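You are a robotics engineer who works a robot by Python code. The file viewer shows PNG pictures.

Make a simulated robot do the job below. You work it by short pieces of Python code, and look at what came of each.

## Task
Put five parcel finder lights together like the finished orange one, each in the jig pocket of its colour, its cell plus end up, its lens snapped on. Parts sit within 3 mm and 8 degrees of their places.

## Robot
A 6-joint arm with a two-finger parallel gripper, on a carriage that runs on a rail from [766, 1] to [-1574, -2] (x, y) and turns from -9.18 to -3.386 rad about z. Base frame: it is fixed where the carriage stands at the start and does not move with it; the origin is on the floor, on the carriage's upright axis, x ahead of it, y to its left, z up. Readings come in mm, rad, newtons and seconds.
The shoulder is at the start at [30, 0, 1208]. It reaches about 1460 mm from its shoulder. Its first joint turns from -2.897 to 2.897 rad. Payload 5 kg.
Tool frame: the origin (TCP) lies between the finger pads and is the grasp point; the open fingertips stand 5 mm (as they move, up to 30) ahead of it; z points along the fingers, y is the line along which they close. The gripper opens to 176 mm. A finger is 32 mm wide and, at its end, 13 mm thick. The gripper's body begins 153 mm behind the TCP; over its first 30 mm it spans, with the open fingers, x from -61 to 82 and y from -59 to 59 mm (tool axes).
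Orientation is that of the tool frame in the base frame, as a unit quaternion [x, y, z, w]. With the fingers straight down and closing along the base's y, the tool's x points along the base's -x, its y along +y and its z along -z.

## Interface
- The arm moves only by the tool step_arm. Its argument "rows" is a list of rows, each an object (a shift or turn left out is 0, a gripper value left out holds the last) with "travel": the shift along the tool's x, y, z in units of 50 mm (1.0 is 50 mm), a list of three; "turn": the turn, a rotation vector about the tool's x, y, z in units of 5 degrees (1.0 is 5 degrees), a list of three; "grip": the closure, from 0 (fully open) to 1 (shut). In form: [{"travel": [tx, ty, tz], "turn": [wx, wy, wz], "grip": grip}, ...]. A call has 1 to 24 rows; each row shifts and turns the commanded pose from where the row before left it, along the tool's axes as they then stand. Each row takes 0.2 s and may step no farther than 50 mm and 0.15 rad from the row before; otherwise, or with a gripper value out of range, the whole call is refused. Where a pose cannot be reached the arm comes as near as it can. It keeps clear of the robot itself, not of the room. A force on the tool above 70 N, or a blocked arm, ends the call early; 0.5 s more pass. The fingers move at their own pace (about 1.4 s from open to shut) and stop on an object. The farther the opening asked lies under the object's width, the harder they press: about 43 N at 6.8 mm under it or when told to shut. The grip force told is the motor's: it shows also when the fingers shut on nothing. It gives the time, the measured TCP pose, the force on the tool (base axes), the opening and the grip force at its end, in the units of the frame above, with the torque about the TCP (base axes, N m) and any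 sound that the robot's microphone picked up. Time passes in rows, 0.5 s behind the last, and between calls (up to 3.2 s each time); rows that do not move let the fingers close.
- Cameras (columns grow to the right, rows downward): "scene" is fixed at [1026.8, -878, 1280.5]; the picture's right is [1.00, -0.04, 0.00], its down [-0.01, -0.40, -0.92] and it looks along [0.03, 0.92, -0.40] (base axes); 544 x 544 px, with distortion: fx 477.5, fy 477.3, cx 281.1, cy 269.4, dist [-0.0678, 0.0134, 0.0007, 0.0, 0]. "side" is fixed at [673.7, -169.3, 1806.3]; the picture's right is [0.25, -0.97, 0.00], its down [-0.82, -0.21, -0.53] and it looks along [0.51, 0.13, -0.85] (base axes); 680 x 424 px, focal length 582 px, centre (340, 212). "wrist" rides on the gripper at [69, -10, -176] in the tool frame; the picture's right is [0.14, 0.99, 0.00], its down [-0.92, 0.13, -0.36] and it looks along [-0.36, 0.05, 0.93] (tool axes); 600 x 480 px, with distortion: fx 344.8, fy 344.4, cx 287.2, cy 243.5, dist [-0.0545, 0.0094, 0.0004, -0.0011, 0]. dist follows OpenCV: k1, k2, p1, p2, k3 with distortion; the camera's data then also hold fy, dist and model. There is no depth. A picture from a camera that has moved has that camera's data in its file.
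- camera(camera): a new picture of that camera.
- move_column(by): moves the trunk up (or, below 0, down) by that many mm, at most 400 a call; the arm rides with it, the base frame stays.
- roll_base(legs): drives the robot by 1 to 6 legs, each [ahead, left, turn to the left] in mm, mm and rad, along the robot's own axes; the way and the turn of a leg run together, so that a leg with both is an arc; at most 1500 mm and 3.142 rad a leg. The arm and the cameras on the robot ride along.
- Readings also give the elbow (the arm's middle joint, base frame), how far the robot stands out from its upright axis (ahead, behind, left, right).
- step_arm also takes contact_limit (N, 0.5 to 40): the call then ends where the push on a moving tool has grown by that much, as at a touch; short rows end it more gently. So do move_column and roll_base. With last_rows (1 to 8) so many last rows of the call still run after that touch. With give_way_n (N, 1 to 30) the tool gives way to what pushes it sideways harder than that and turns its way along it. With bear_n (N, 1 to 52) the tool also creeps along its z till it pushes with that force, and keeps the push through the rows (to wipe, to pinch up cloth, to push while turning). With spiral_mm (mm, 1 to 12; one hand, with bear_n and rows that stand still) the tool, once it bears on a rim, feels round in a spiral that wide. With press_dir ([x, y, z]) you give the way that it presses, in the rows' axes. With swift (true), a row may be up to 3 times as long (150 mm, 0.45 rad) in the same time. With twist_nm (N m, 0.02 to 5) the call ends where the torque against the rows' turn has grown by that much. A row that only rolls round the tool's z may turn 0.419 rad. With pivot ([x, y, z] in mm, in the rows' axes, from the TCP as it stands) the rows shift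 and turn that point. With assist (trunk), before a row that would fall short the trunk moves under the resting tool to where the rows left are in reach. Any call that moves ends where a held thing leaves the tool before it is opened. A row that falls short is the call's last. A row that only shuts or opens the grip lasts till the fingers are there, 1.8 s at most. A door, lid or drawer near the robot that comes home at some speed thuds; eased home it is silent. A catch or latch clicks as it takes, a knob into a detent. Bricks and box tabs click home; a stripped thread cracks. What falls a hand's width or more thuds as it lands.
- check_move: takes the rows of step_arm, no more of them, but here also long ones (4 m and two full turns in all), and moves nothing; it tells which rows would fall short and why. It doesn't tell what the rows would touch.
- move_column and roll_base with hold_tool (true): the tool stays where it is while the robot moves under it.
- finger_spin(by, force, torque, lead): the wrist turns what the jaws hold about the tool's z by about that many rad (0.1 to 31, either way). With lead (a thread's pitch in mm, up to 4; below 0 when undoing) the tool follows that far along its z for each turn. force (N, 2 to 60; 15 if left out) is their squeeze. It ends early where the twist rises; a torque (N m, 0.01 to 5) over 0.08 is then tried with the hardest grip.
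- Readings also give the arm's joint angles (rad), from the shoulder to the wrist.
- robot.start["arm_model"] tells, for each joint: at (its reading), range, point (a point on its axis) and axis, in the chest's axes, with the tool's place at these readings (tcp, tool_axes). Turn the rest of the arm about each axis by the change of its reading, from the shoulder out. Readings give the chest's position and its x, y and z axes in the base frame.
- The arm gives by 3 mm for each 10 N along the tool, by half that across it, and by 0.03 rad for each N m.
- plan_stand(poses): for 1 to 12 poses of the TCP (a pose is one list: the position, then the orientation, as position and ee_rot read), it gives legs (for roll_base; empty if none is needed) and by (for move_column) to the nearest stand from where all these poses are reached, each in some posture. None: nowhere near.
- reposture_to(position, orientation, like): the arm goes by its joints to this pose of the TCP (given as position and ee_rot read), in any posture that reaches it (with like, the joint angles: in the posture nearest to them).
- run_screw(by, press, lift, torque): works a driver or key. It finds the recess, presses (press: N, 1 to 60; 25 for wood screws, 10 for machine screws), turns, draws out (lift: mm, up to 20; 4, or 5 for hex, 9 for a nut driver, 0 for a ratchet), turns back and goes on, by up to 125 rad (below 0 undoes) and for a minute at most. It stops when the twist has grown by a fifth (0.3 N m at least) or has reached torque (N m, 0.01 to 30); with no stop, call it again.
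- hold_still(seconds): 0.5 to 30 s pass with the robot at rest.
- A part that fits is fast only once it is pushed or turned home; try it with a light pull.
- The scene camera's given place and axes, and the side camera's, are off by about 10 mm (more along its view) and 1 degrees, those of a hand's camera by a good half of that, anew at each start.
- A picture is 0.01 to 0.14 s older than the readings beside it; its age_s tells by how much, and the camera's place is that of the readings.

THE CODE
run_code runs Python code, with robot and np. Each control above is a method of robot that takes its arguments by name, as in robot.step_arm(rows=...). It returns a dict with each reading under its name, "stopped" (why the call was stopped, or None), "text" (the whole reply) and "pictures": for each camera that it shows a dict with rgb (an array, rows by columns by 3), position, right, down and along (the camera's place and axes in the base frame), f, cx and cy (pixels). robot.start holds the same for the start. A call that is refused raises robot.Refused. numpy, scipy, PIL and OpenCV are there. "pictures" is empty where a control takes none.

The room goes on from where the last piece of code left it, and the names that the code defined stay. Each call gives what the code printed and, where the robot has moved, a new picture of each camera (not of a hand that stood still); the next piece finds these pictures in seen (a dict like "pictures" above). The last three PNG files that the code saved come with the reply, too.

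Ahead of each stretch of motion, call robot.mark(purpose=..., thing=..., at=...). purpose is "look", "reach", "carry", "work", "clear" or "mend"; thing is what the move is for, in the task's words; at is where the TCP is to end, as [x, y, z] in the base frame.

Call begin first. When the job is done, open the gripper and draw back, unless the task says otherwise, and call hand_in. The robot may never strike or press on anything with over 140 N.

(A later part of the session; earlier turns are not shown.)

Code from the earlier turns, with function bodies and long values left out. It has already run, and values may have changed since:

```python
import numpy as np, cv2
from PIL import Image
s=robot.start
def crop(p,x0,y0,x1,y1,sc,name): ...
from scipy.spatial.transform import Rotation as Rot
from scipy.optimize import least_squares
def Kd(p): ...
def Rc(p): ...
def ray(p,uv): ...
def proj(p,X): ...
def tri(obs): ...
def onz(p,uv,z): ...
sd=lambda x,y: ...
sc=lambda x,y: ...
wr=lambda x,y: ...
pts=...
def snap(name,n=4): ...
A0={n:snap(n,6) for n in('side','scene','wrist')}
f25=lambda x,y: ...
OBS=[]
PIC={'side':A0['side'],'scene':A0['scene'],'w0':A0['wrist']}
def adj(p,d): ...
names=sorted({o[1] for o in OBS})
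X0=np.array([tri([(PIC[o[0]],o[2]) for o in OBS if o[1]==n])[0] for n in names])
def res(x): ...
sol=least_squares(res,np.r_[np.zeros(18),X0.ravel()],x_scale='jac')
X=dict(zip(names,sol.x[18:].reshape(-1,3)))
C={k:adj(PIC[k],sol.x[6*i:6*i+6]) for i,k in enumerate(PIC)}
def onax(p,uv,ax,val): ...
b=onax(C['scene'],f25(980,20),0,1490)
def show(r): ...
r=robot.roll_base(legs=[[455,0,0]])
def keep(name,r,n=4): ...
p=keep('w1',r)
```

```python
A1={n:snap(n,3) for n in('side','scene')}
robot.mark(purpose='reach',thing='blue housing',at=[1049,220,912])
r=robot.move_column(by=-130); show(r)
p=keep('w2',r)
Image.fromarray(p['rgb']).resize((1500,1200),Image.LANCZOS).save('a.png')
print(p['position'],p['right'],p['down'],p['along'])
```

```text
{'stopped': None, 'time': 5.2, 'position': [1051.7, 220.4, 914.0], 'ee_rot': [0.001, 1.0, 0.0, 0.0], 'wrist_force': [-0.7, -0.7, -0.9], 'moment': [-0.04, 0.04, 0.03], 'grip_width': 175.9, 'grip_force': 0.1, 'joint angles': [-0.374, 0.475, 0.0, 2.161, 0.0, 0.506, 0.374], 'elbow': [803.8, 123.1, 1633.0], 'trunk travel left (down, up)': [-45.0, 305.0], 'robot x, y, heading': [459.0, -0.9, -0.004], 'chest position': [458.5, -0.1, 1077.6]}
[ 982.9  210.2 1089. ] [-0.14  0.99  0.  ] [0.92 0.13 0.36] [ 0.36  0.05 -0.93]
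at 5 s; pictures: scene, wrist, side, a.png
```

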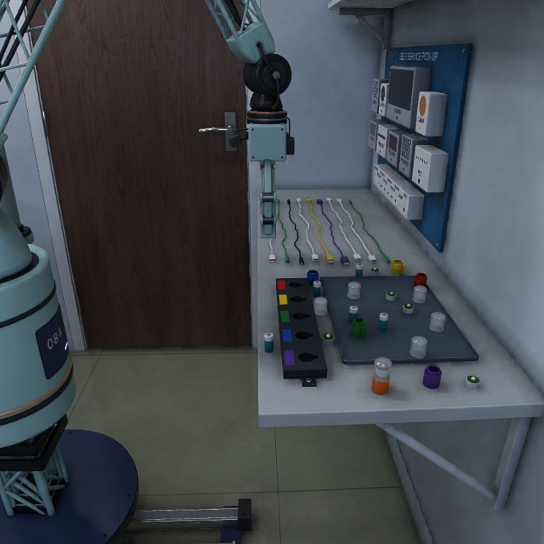

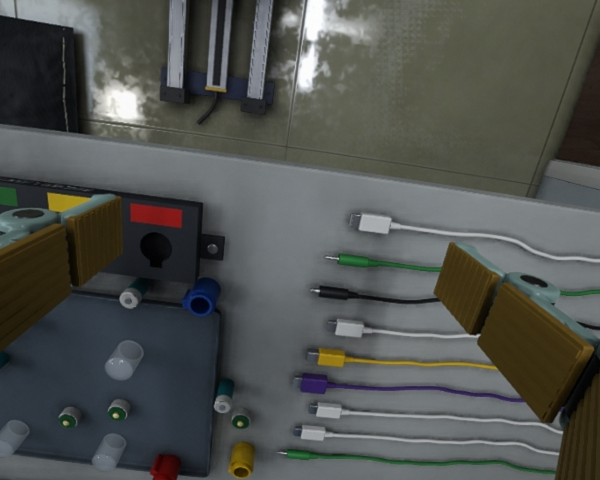

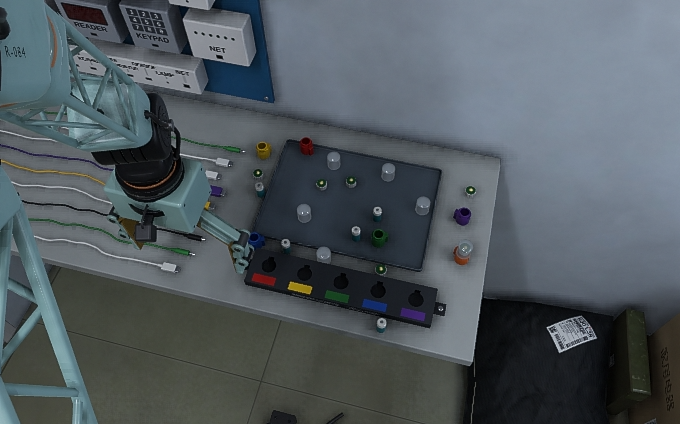

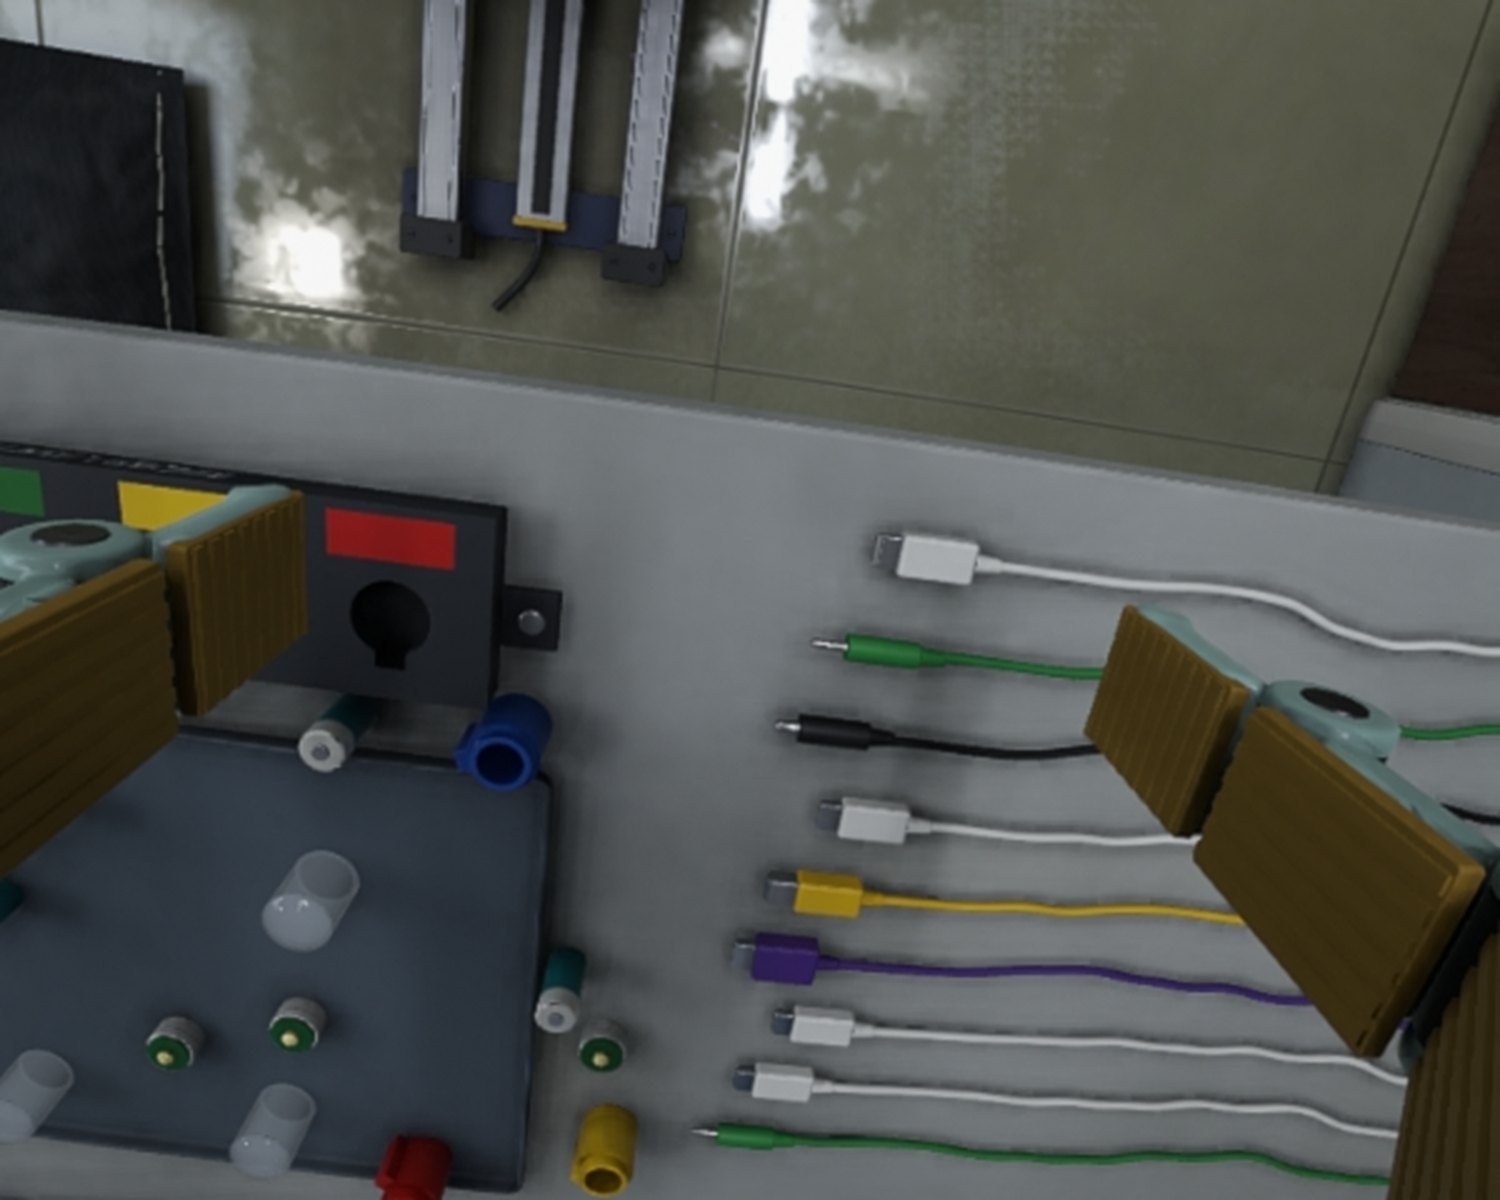

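```python
def zoom(p,x0,y0,x1,y1,sc,name,gamma=1.0,grid=10,marks=None):
    a=p['rgb'][y0:y1,x0:x1].astype(float)/255
    a=(255*a**gamma).astype(np.uint8)
    im=cv2.resize(a,None,fx=sc,fy=sc,interpolation=cv2.INTER_CUBIC)
    if marks is not None:
        for m in marks:
            m=np.atleast_2d(m); q=(m-[x0,y0]+.5)*sc-.5
            if len(q)==1: cv2.drawMarker(im,tuple(int(round(t)) for t in q[0]),(255,0,255),cv2.MARKER_CROSS,9,1)
            else:
                for t in q: cv2.circle(im,(int(round(t[0])),int(round(t[1]))),1,(255,0,255),-1)
    if name: Image.fromarray(im).save(name)
    return im
zoom(PIC['w2'],100,190,250,330,9,'a.png',.6)
zoom(PIC['w2'],0,330,280,480,5,'b.png',.7)
zoom(PIC['w1'],0,150,280,420,5,'c.png',.7)
```

```text
at 5 s; pictures: a.png, b.png, c.png
```

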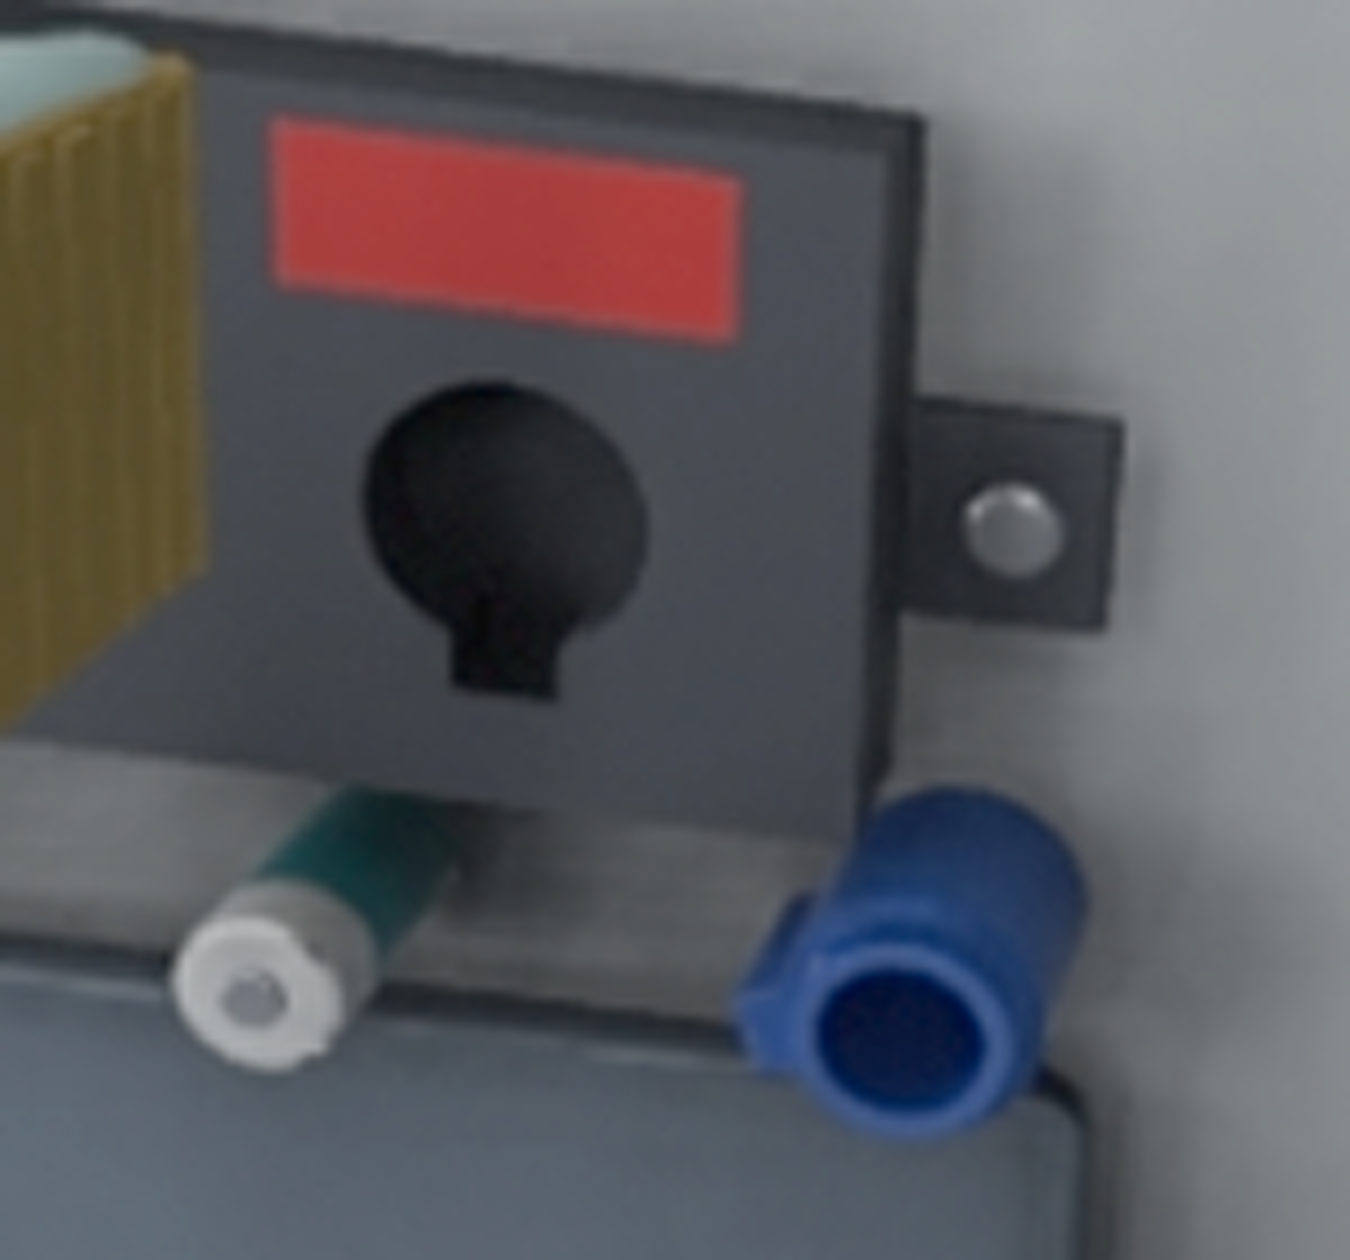

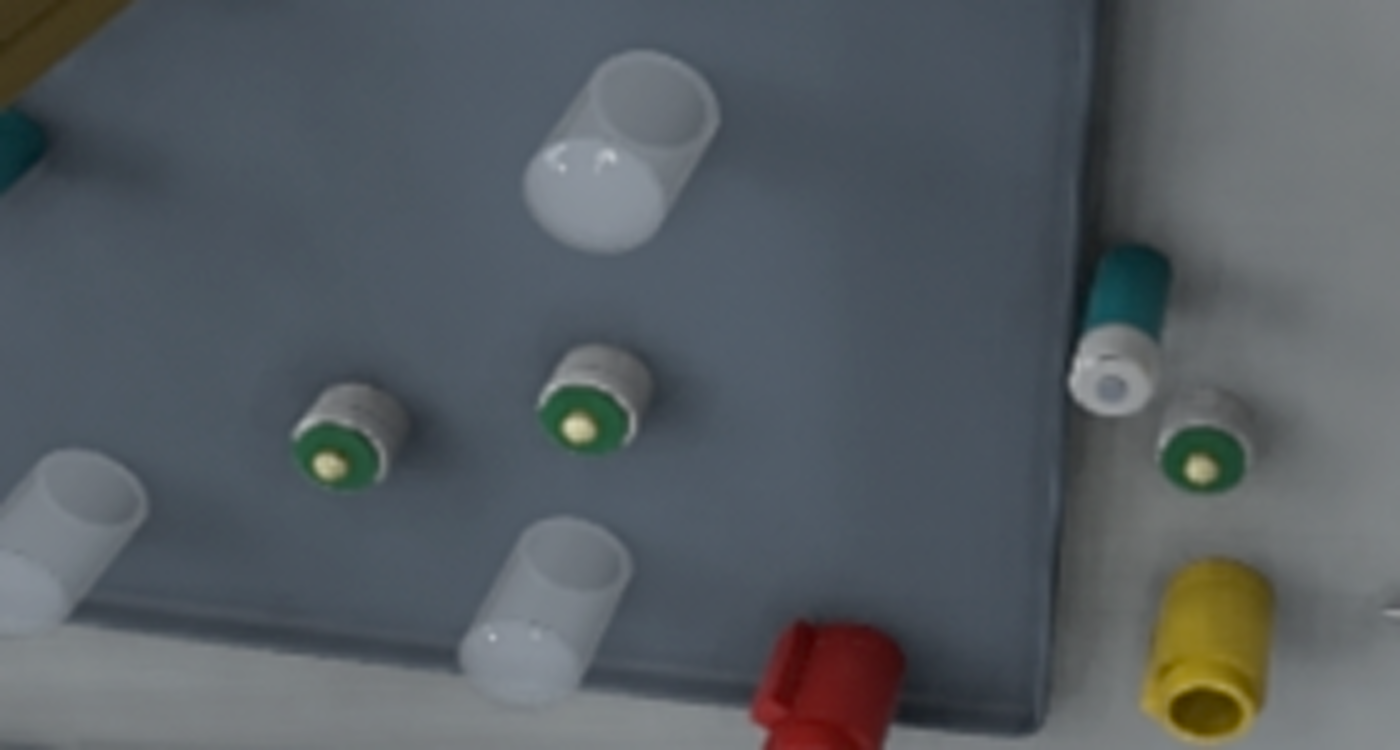

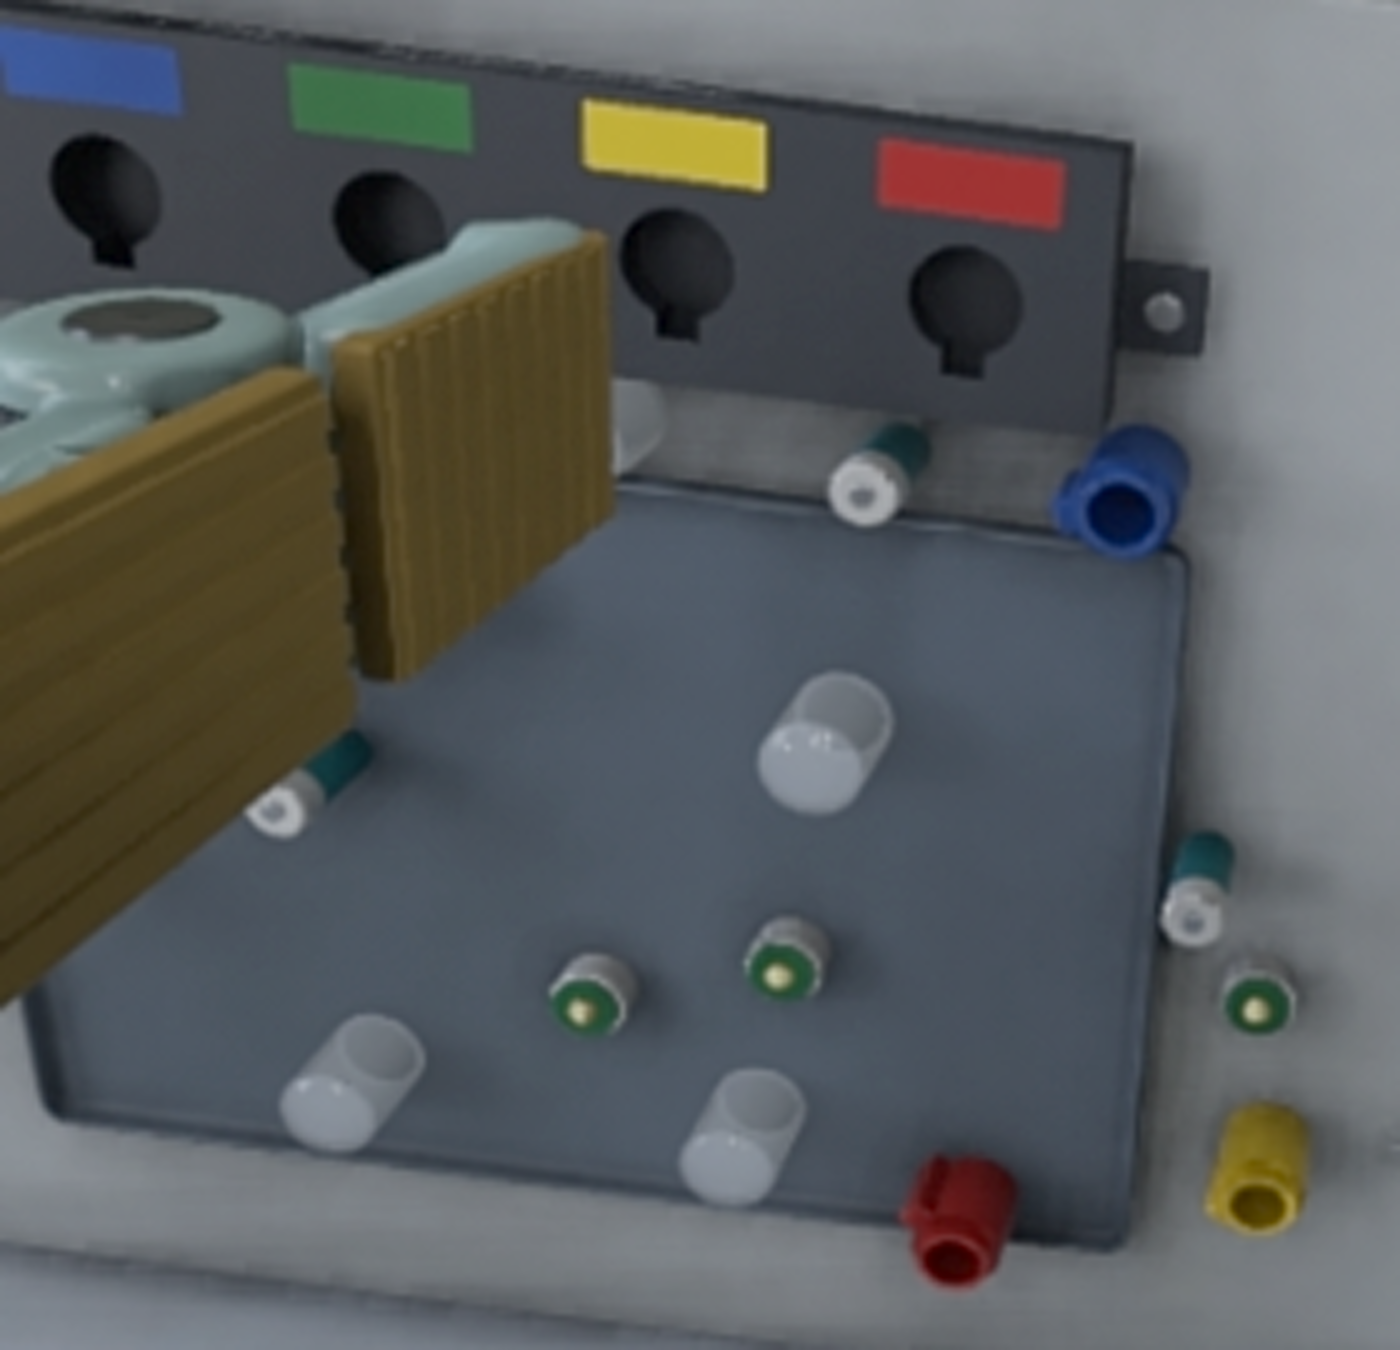

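```python
a=zoom(PIC['w2'],50,180,140,300,7,None,.6); b=zoom(PIC['w2'],420,225,510,345,7,None,.6)
Image.fromarray(np.hstack([a,b])).save('a.png')
R0=Rot.from_quat([0,1,0,0]).as_matrix()
HE_R=R0.T@Rc(PIC['w0']); HE_t=np.array([69.,-10,-176])
print(HE_R)
toolcam=dict(PIC['w0']); toolcam['position']=HE_t; toolcam['right'],toolcam['down'],toolcam['along']=HE_R.T
print(proj(toolcam,[[15,-88,5],[-15,-88,5],[15,88,5],[-15,88,5]]))
for k in('w0','w1','w2'):
    p=PIC[k]; Rt=Rc(p)@HE_R.T; print(k,p['position']-Rt@HE_t,p.get('tcp'),(Rot.from_matrix(Rt@R0.T).as_rotvec()*1000))
```

```text
[[ 0.14 -0.92 -0.36]
 [ 0.99  0.13  0.05]
 [ 0.   -0.36  0.93]]
[[130.59 195.22]
 [131.76 246.22]
 [445.49 237.85]
 [430.33 284.41]]
w0 [ 592.9  220.6 1041.8] None [0. 0. 0.]
w1 [1050.24  219.6  1041.93] [1049.2  219.7 1042. ] [ 0.59  1.1  -2.96]
w2 [1051.67  220.14  912.91] [1051.7  220.4  914. ] [ 1.02  1.49 -3.51]
at 5 s; pictures: a.png
```

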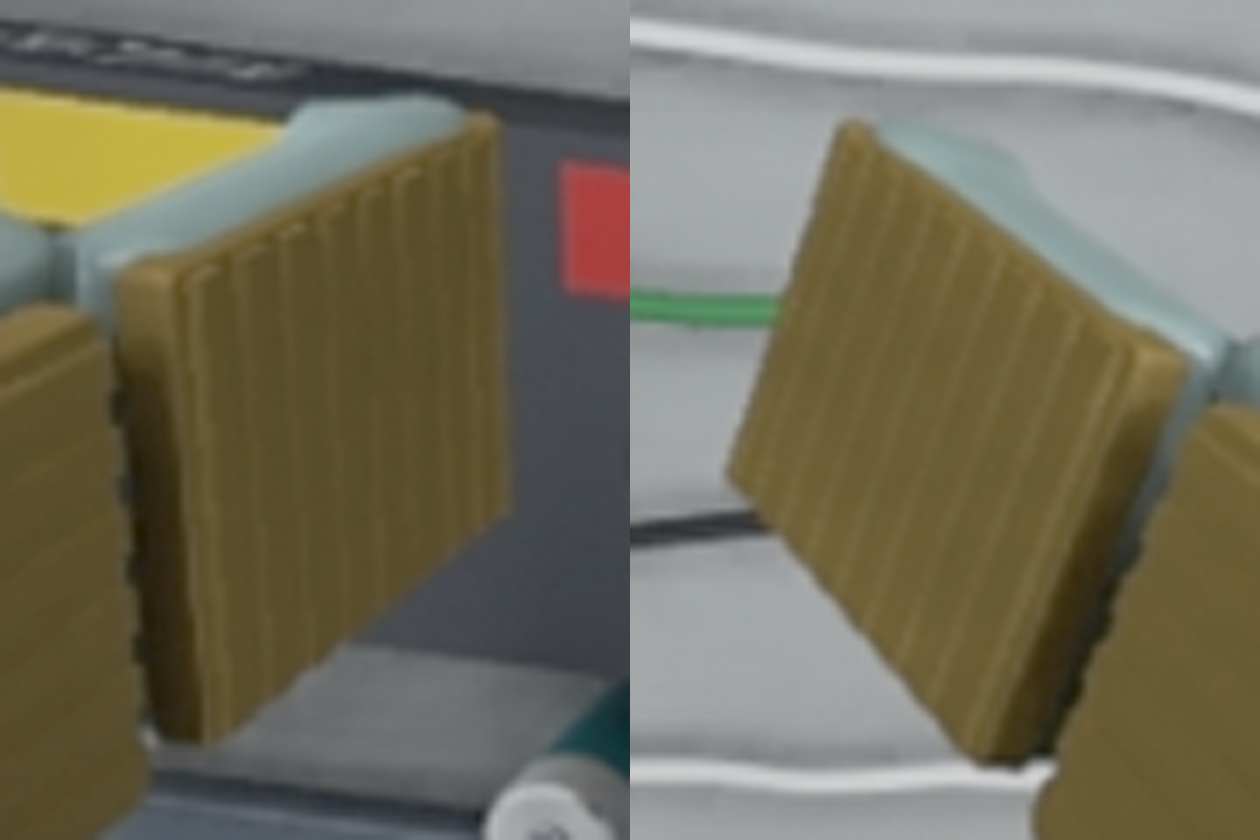

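```python
def Z(x0,y0,sc): return lambda x,y:(x0+(x+.5)/sc-.5,y0+(y+.5)/sc-.5)
za=Z(100,190,9);zb=Z(0,330,5);zc=Z(0,150,5)
def add(k,z,d,sg=.35):
    for n,uv in d.items(): OBS.append((k,n,z(*uv),sg))
add('w2',za,{'pk_red':(506,513),'c2':(252,1000),'h_blu':(902,1039),'scrL':(1012,528),'Lr0':(272,119),'Lr1':(744,179),'Lr2':(738,343),'Lr3':(277,282)})
add('w2',zb,{'b2':(578,427),'b3':(329,465),'b1':(1200,468),'c1':(1110,386),'h_yel':(1205,712),'l4':(594,195),'l1':(519,663)})
add('w1',zc,{'pk_red':(965,298),'pk_yel':(678,262),'pk_blu':(106,189),'c2':(862,495),'h_blu':(1121,513),'scrL':(1163,312),'b2':(777,976),'b3':(580,1011),'b1':(1256,1009),'c1':(1192,921),'c4':(273,810),'h_yel':(1258,1205),'h_red':(951,1261),'l4':(811,769),'l1':(725,1167),'l2':(327,1115),
 'Lr0':(879,138),'Lr1':(1065,161),'Lr2':(1061,230),'Lr3':(879,206),'Ly0':(582,99),'Ly1':(768,123),'Ly2':(767,193),'Ly3':(585,168),'Lg0':(288,63),'Lg1':(470,86),'Lg2':(473,152),'Lg3':(294,130),'Lb1':(176,48),'Lb2':(183,116)})
add('side',sd,{'Lr0':(108,804),'Lr1':(220,830),'Lr2':(230,792),'Lr3':(121,765)},.6) if False else None
add('side',sd,{'Lr1':(108,804),'Lr0':(220,830),'Lr3':(230,792),'Lr2':(121,765),'Ly1':(288,845),'Ly0':(404,872),'Ly3':(413,833),'Ly2':(300,807),'Lg1':(473,887),'Lg0':(590,915),'Lg3':(598,877),'Lg2':(484,850),'Lb1':(660,932),'Lb2':(671,895)},.6)
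zl=Z(50,180,7);zr=Z(420-90,225,7)
PAD=[(+1,-1,0,zl(499,117)),(-1,-1,0,zl(513,513)),(+1,-1,1,zl(187,278)),(-1,-1,1,zl(222,742)),(+1,1,0,zr(840,122)),(-1,1,0,zr(726,478)),(+1,1,1,zr(1130,345)),(-1,1,1,zr(975,757))]
def toolpose(p):
    Rt=Rc(p)@HE_R.T; t=p['position']-Rt@HE_t
    if 'tcp' in p:
        t=(t+p['tcp'])/2
        Rq=Rot.from_quat(p['q']).as_matrix(); Rt=Rot.from_rotvec(Rot.from_matrix(Rq@Rt.T).as_rotvec()*.3).as_matrix()@Rt
    return Rt,t
def mkcam(p,R,t):
    q=dict(p);q['position']=t;q['right'],q['down'],q['along']=R.T;return q
def fproj(p,R,t,X):
    Xc=(np.atleast_2d(X)-t)@R; x=Xc[:,0]/Xc[:,2];y=Xc[:,1]/Xc[:,2];r2=x*x+y*y
    k1,k2,p1,p2,_=p.get('dist',np.zeros(5));g=1+k1*r2+k2*r2*r2
    return np.c_[p['f']*(x*g+2*p1*x*y+p2*(r2+2*x*x))+p['cx'],p.get('fy',p['f'])*(y*g+p1*(r2+2*y*y)+2*p2*x*y)+p['cy']]
GROUPS=[['pk_red','pk_yel','pk_grn','pk_blu','pk_pur'],['b1','b4','b5'],['b2','b3'],['h_yel','h_blu','h_pur'],['h_red','h_grn'],['c1','c2','c5'],['c3','c4'],['l1','l2','l3','l4'],['L%s%d'%(c,i) for c in 'rygbp' for i in range(4)]]
def BA(verbose=True):
    global X,C,HE,PADP,TP
    keys=[k for k in PIC if any(o[0]==k for o in OBS)]
    cnt={}
    for o in OBS: cnt[o[1]]=cnt.get(o[1],0)+1
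    names=sorted(n for n in cnt if cnt[n]>1); ix={n:i for i,n in enumerate(names)}
    X0=np.array([X[n] if n in X else tri([(PIC[o[0]],o[2]) for o in OBS if o[1]==n])[0] for n in names])
    ob={k:[o for o in OBS if o[0]==k and o[1] in ix] for k in keys}
    oi={k:np.array([ix[o[1]] for o in ob[k]]) for k in keys};ou={k:np.array([o[2] for o in ob[k]]) for k in keys};osg={k:np.array([o[3] for o in ob[k]])[:,None] for k in keys}
    base={k:(toolpose(PIC[k]) if k[0]=='w' else (Rc(PIC[k]),PIC[k]['position'])) for k in keys}
    nk=len(keys);G=[[ix[n] for n in g if n in ix] for g in GROUPS]
    def unpack(x):
        hR=Rot.from_rotvec(x[3:6]).as_matrix()@HE_R;ht=HE_t+x[:3];cams={};tp={}
        for i,k in enumerate(keys):
            d=x[10+6*i:16+6*i];R=Rot.from_rotvec(d[3:]).as_matrix()@base[k][0];t=base[k][1]+d[:3]
            tp[k]=(R,t)
            cams[k]=(R@hR,t+R@ht) if k[0]=='w' else (R,t)
        return hR,ht,cams,tp,x[10+6*nk:].reshape(-1,3)
    def res(x):
        hR,ht,cams,tp,P=unpack(x);r=[]
        for i,k in enumerate(keys):
            r.append(((fproj(PIC[k],*cams[k],P[oi[k]])-ou[k])/osg[k]).ravel());d=x[10+6*i:16+6*i]
            r+= [d[:3]/.6,d[3:]/.0015] if k[0]=='w' else [d[:3]/10,d[3:]/.015]
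        r+=[x[:3]/5,x[3:6]/.008]
        w,g,z0,L=x[6:10]
        pp=np.array([[a*w,b*g,z0-c*L] for a,b,c,_ in PAD]);r.append(((fproj(PIC['w0'],hR,ht,pp)-[u[3] for u in PAD])/.6).ravel())
        r.append([(w-16)/1,(g-88)/1,(z0-5)/1,(L-38)/10])
        for g in G:
            if len(g)>1: z=P[g,2];r.append((z-z.mean())/.4)
        return np.concatenate(r)
    sol=least_squares(res,np.r_[np.zeros(6),16,88,5,38,np.zeros(6*nk),X0.ravel()],x_scale='jac',loss='soft_l1',f_scale=2)
    hR,ht,cams,TP,P=unpack(sol.x);HE=(hR,ht);PADP=sol.x[6:10]
    X=dict(X);X.update(zip(names,P));C={k:mkcam(PIC[k],*cams[k]) for k in keys}
    J=sol.jac;sd_=np.sqrt(np.diag(np.linalg.inv(J.T@J)))
    print('cost',sol.cost,'n',len(sol.fun)-len(sol.x),'HE',sol.x[:6]*[1,1,1,57.3,57.3,57.3],'sd',sd_[:6]*[1,1,1,57.3,57.3,57.3],'pad',PADP)
    for i,k in enumerate(keys):
        e=fproj(PIC[k],*cams[k],P[oi[k]])-ou[k];j=np.argmax(np.linalg.norm(e,axis=1))
        print(k,sol.x[10+6*i:16+6*i]*[1,1,1,57.3,57.3,57.3],'rms %.2f'%np.sqrt((e**2).mean()),'worst',ob[k][j][1],e[j])
    if verbose:
        for n in names:
            if n[0]!='L' or n[1]=='r': print(n,X[n],sd_[10+6*nk:].reshape(-1,3)[ix[n]])
BA()
```

```text
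cost 33.33333053415324 n 180 HE [-2.06  1.21  6.7  -0.01  0.65 -0.11] sd [0.83 0.58 2.09 0.14 0.15 0.09] pad [15.59 88.58  4.78 40.75]
side [-7.9   7.21  3.09  0.66  0.62  0.22] rms 0.29 worst tFR [-0.33  1.6 ]
scene [ 6.22  7.16 -2.72 -0.81 -0.19 -0.58] rms 0.24 worst tFR [ 0.84 -0.54]
w0 [-0.02  0.06  0.02 -0.01  0.    0.02] rms 0.26 worst scrL [0.6  0.45]
w1 [ 0.78  0.01  0.07  0.03 -0.03 -0.  ] rms 0.10 worst pk_red [0.01 0.28]
w2 [-0.74 -0.13 -0.09 -0.03 -0.   -0.01] rms 0.11 worst l4 [0.06 0.3 ]
Lr0 [1072.4    87.63  795.98] [1.17 0.91 2.78]
Lr1 [1072.17  132.85  795.96] [1.16 0.76 2.79]
Lr2 [1088.99  132.91  795.97] [1.2  0.76 2.79]
Lr3 [1088.85   87.99  796.04] [1.21 0.92 2.78]
b1 [1318.09  203.5   790.97] [1.92 0.94 2.9 ]
b2 [1323.14   63.12  795.12] [1.87 1.13 2.88]
b3 [1345.06    4.15  795.24] [1.95 1.33 2.88]
b4 [1159.27 -100.94  791.03] [1.52 1.61 2.89]
b5 [1384.03 -244.14  790.89] [2.35 2.25 2.91]
c1 [1274.27  183.52  811.55] [1.73 0.84 2.79]
c2 [1159.64   90.37  811.65] [1.34 0.91 2.77]
c3 [1218.34  -36.52  814.95] [1.65 1.52 2.83]
c4 [1273.18  -67.91  814.97] [1.73 1.52 2.81]
c5 [1046.37 -126.1   811.43] [1.33 1.67 2.78]
h_blu [1156.67  155.12  808.93] [1.34 0.74 2.84]
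h_grn [1221.33  -81.71  812.64] [1.7  1.64 2.89]
h_pur [1314.67 -238.9   808.94] [2.09 2.17 2.85]
h_red [1407.84  121.44  812.64] [2.25 1.13 2.9 ]
h_yel [1375.65  211.78  808.93] [2.14 1.   2.85]
jigFR_top [1142.01 -213.14  794.85] [2.07 2.64 3.62]
jigNR_top [1070.   -212.62  795.55] [2.05 2.61 3.63]
l1 [1383.38   52.63  810.44] [2.08 1.2  2.85]
l2 [1382.83  -67.04  810.55] [2.11 1.58 2.85]
l3 [1317.76 -153.02  810.61] [2.03 1.89 2.85]
l4 [1241.21   77.76  810.48] [1.58 1.   2.82]
l5 [1158.12   12.83  808.49] [1.53 1.43 2.98]
matFR [1423.85 -175.19  784.25] [3.16 2.86 3.91]
matNL [1179.41  167.94  785.99] [2.46 2.72 4.24]
matNR [1178.22 -177.1   783.74] [2.2  2.62 3.72]
or [1225.05 -248.41  833.62] [2.34 2.72 3.48]
panBR [1480.63  230.42  843.23] [3.79 3.23 4.26]
pk_blu [1110.26 -105.84  796.11] [1.34 1.63 2.78]
pk_grn [1110.65  -33.78  796.15] [1.39 1.4  2.8 ]
pk_pur [1110.53 -178.07  796.06] [1.48 1.85 2.81]
pk_red [1109.88  110.32  796.16] [1.22 0.84 2.79]
pk_yel [1110.16   38.53  796.18] [1.28 1.09 2.79]
scrL [1110.62  158.05  781.82] [1.56 0.87 3.81]
scrR [1110.14 -226.15  782.28] [1.55 2.13 2.98]
tFR [1486.27 -296.34  774.05] [3.6  3.16 4.  ]
tNR [1027.36 -298.31  774.91] [1.88 2.81 3.59]
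at 5 s; pictures: none, as the robot has not moved
```

```python
def rect(c,ctr,z,half=25,ppm=12,gamma=.6,circles=(),lines=(),grid=True,gain=1.0):
    # top view on plane z: picture right = +y, picture down = +x
    n=int(2*half*ppm);g=(np.arange(n)+.5)/ppm-half
    YY,XX=np.meshgrid(g+ctr[1],g+ctr[0]);P=np.c_[XX.ravel(),YY.ravel(),np.full(n*n,z)]
    uv=fproj(c,Rc(c),c['position'],P).astype(np.float32).reshape(n,n,2)
    im=cv2.remap(c['rgb'],uv[...,0],uv[...,1],cv2.INTER_CUBIC)
    im=np.clip(255*gain*(im/255.)**gamma,0,255).astype(np.uint8)
    to=lambda x,y:(int(round((y-ctr[1]+half)*ppm-.5)),int(round((x-ctr[0]+half)*ppm-.5)))
    if grid:
        for a in np.arange(-half//5*5,half+1,5):
            for b in np.arange(-half//5*5,half+1,5): cv2.circle(im,to(ctr[0]+a,ctr[1]+b),2 if(a or b) else 3,(255,255,0),-1)
    for r_ in circles:
        for t in np.linspace(0,2*np.pi,48,endpoint=False): cv2.circle(im,to(ctr[0]+r_*np.cos(t),ctr[1]+r_*np.sin(t)),1,(255,0,255),-1)
    for a,b in lines: cv2.line(im,to(*a[:2]),to(*b[:2]),(255,0,255),1)
    return im
def sheet(ims,name,cols=3):
    while len(ims)%cols: ims=ims+[np.zeros_like(ims[0])]
    Image.fromarray(np.vstack([np.hstack(ims[i:i+cols]) for i in range(0,len(ims),cols)])).save(name)
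c=C['w2'];h=X['h_blu']
sheet([rect(c,X['pk_red'],796.1,ppm=10,circles=[13.7]),rect(c,h,808.9,ppm=10,circles=[8.6,10.8]),rect(c,h,802,ppm=10,circles=[13]),rect(c,h,775,ppm=10,circles=[13]),rect(c,X['c2'],810,ppm=10,circles=[8]),rect(c,X['l4'],778.5,ppm=10,circles=[11,13])],'a.png')
```

```text
at 5 s; pictures: a.png
```

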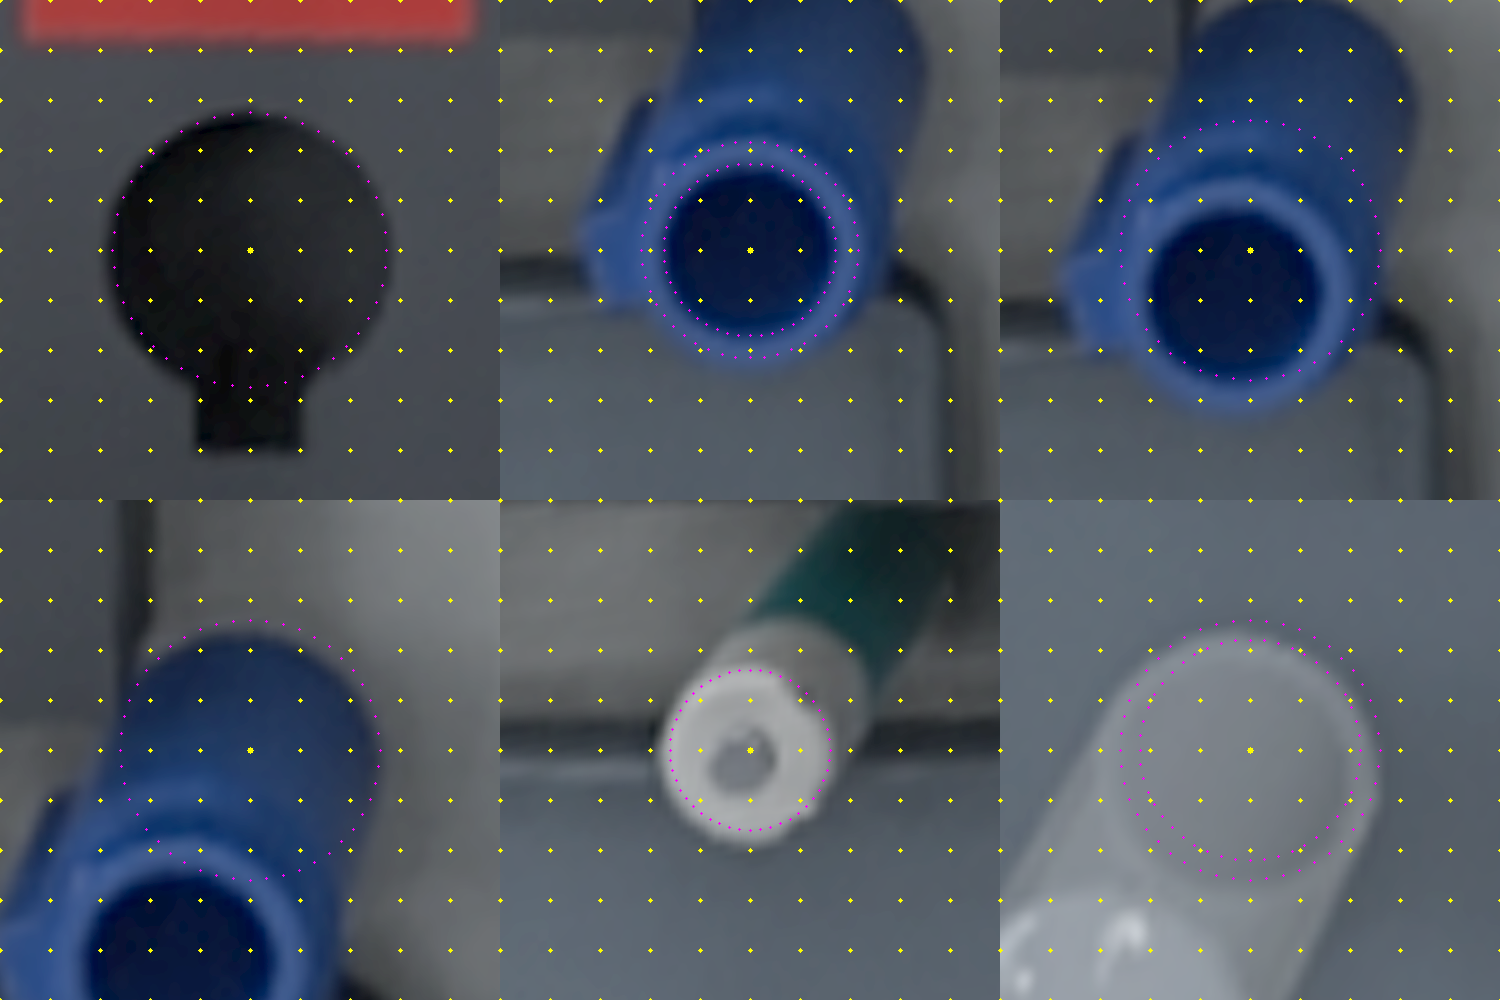

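```python
w2b=snap('wrist',16); c=dict(C['w2']); c['rgb']=w2b['rgb']
def enh(im,lo,hi): return np.clip((im.astype(float)-lo)/(hi-lo)*255,0,255).astype(np.uint8)
a=enh(rect(c,X['pk_red'],796.1,ppm=12,gamma=1,grid=False),0,45)
b=enh(zoom(A0['scene'],285,325,335,375,12,None),0,50)
d=zoom(A0['scene'],357,350,407,400,12,None,.7)
e=zoom(A0['scene'],407,350,457,400,12,None,.6)
f=zoom(A0['side'],438,225,488,275,12,None,.7)
g=zoom(A0['scene'],345,300,395,350,12,None,.7)
sheet([a,b,d,e,f,g],'a.png')
```

```text
at 5 s; pictures: a.png
```

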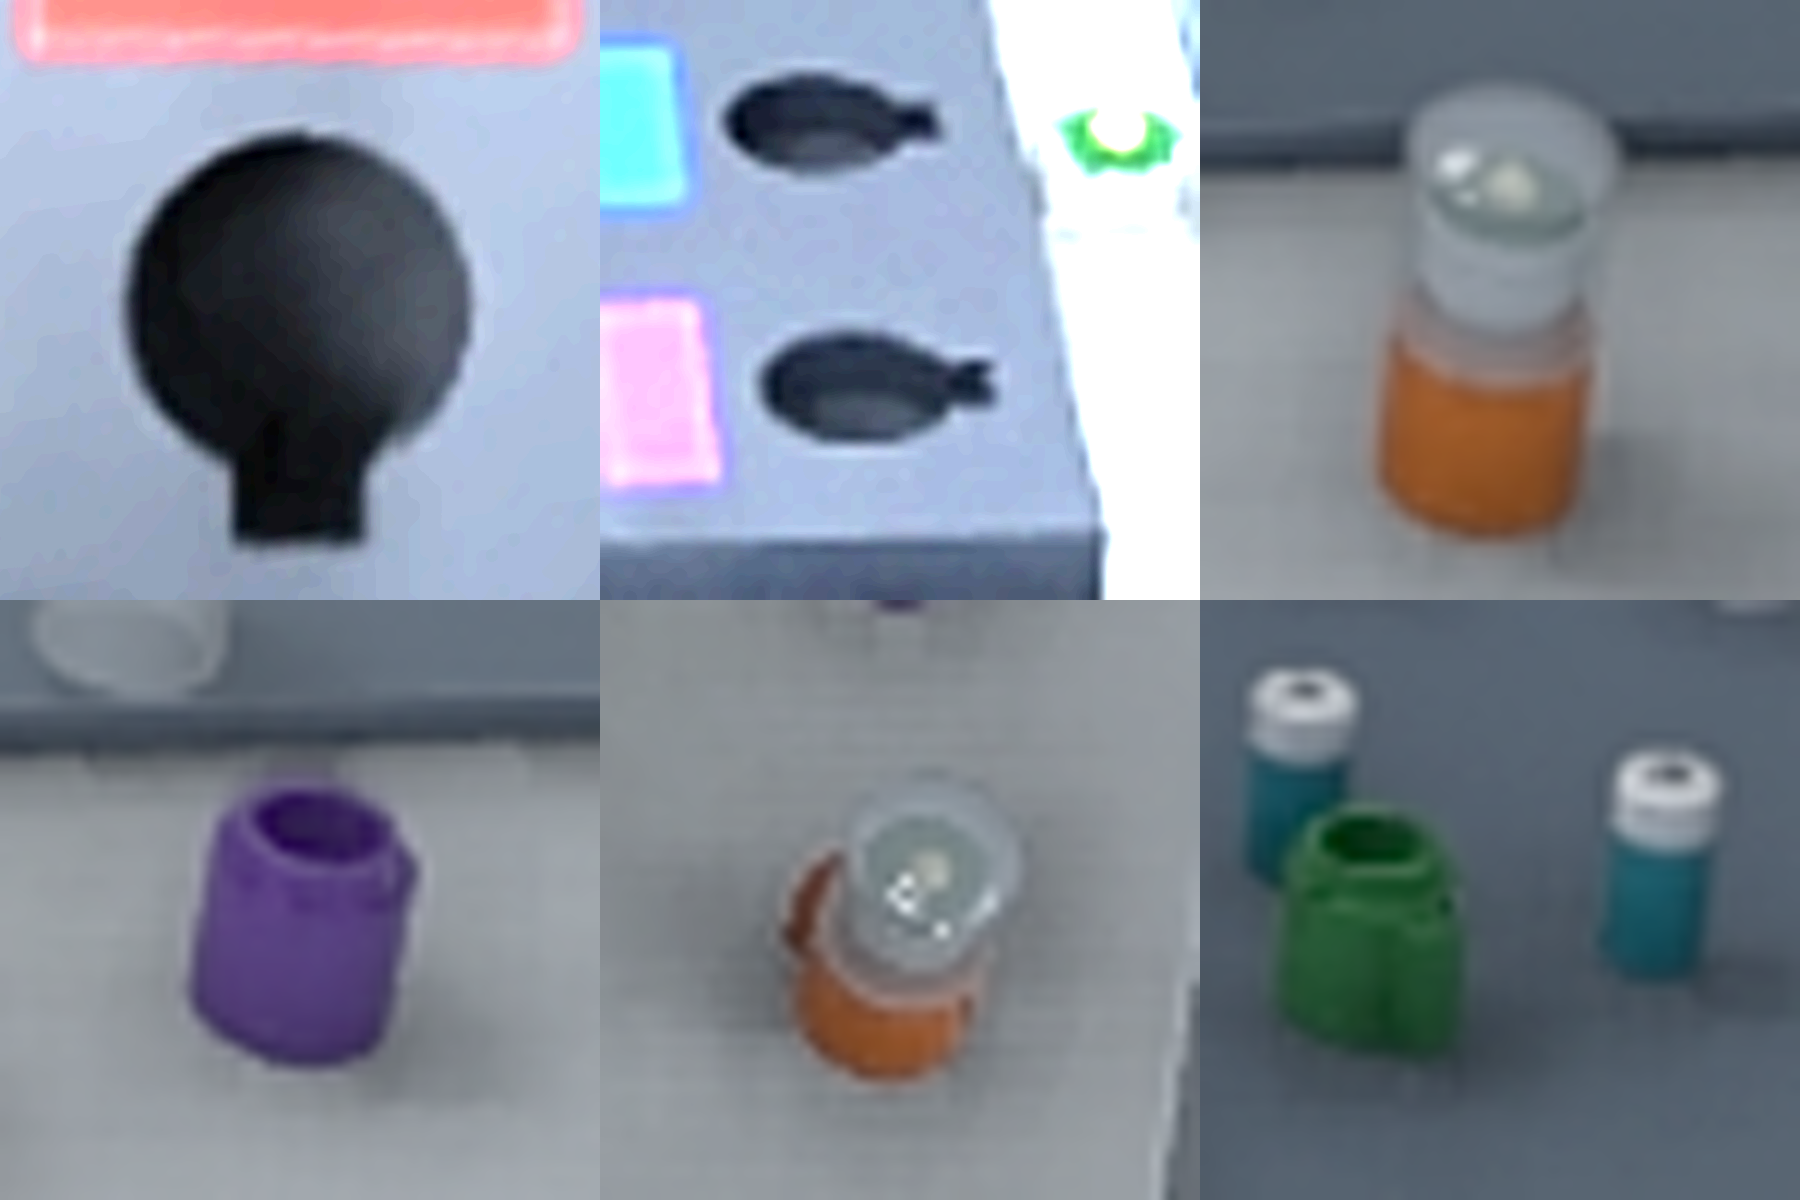

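```python
for n,a,b in [('net_bot_front',(625,166),(1068,480)),('net_top_front',(611,65),(1066,383)),('net_bot_far',(485,140),(1032,445)),('hub_bot',(504,234),(1019,548)),('hub_top',(490,175),(1020,492)),('panel',(686,256),(1103,630))]:
    print(n,*tri([(C['side'],f25(*a)),(C['scene'],f25(*b))]))
ims=[]
for n in ['h_yel','h_red','h_blu','h_grn','h_pur']:
    ims.append(rect(C['side'],X[n],X[n][2]-6,ppm=7,circles=[13.3]))
for n in ['h_yel','h_red','h_blu','h_grn','h_pur']:
    ims.append(rect(C['scene'],X[n],X[n][2]-6,ppm=7,circles=[13.3]))
for n,k in [('h_yel','w1'),('h_red','w1'),('h_blu','w1'),('h_yel','w2'),('h_red','w2')]:
    ims.append(rect(C[k],X[n],X[n][2]-6,ppm=7,circles=[13.3]))
sheet(ims,'a.png',5)
```

```text
net_bot_front [1438.06  234.07  978.89] [np.float64(0.5466832278943001), np.float64(0.546683227894159)]
net_top_front [1428.52  228.18 1078.73] [np.float64(7.403333258069381), np.float64(7.40333325806941)]
net_bot_far [1435.66  350.11  984.55] [np.float64(2.1249240700480363), np.float64(2.124924070047976)]
hub_bot [1439.54  363.14  867.04] [np.float64(0.6562090684620703), np.float64(0.6562090684623314)]
hub_top [1436.35  359.63  934.7 ] [np.float64(4.200038253776503), np.float64(4.200038253776199)]
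panel [1486.93  216.46  827.91] [np.float64(1.5329454690446094), np.float64(1.532945469044859)]
at 5 s; pictures: a.png
```

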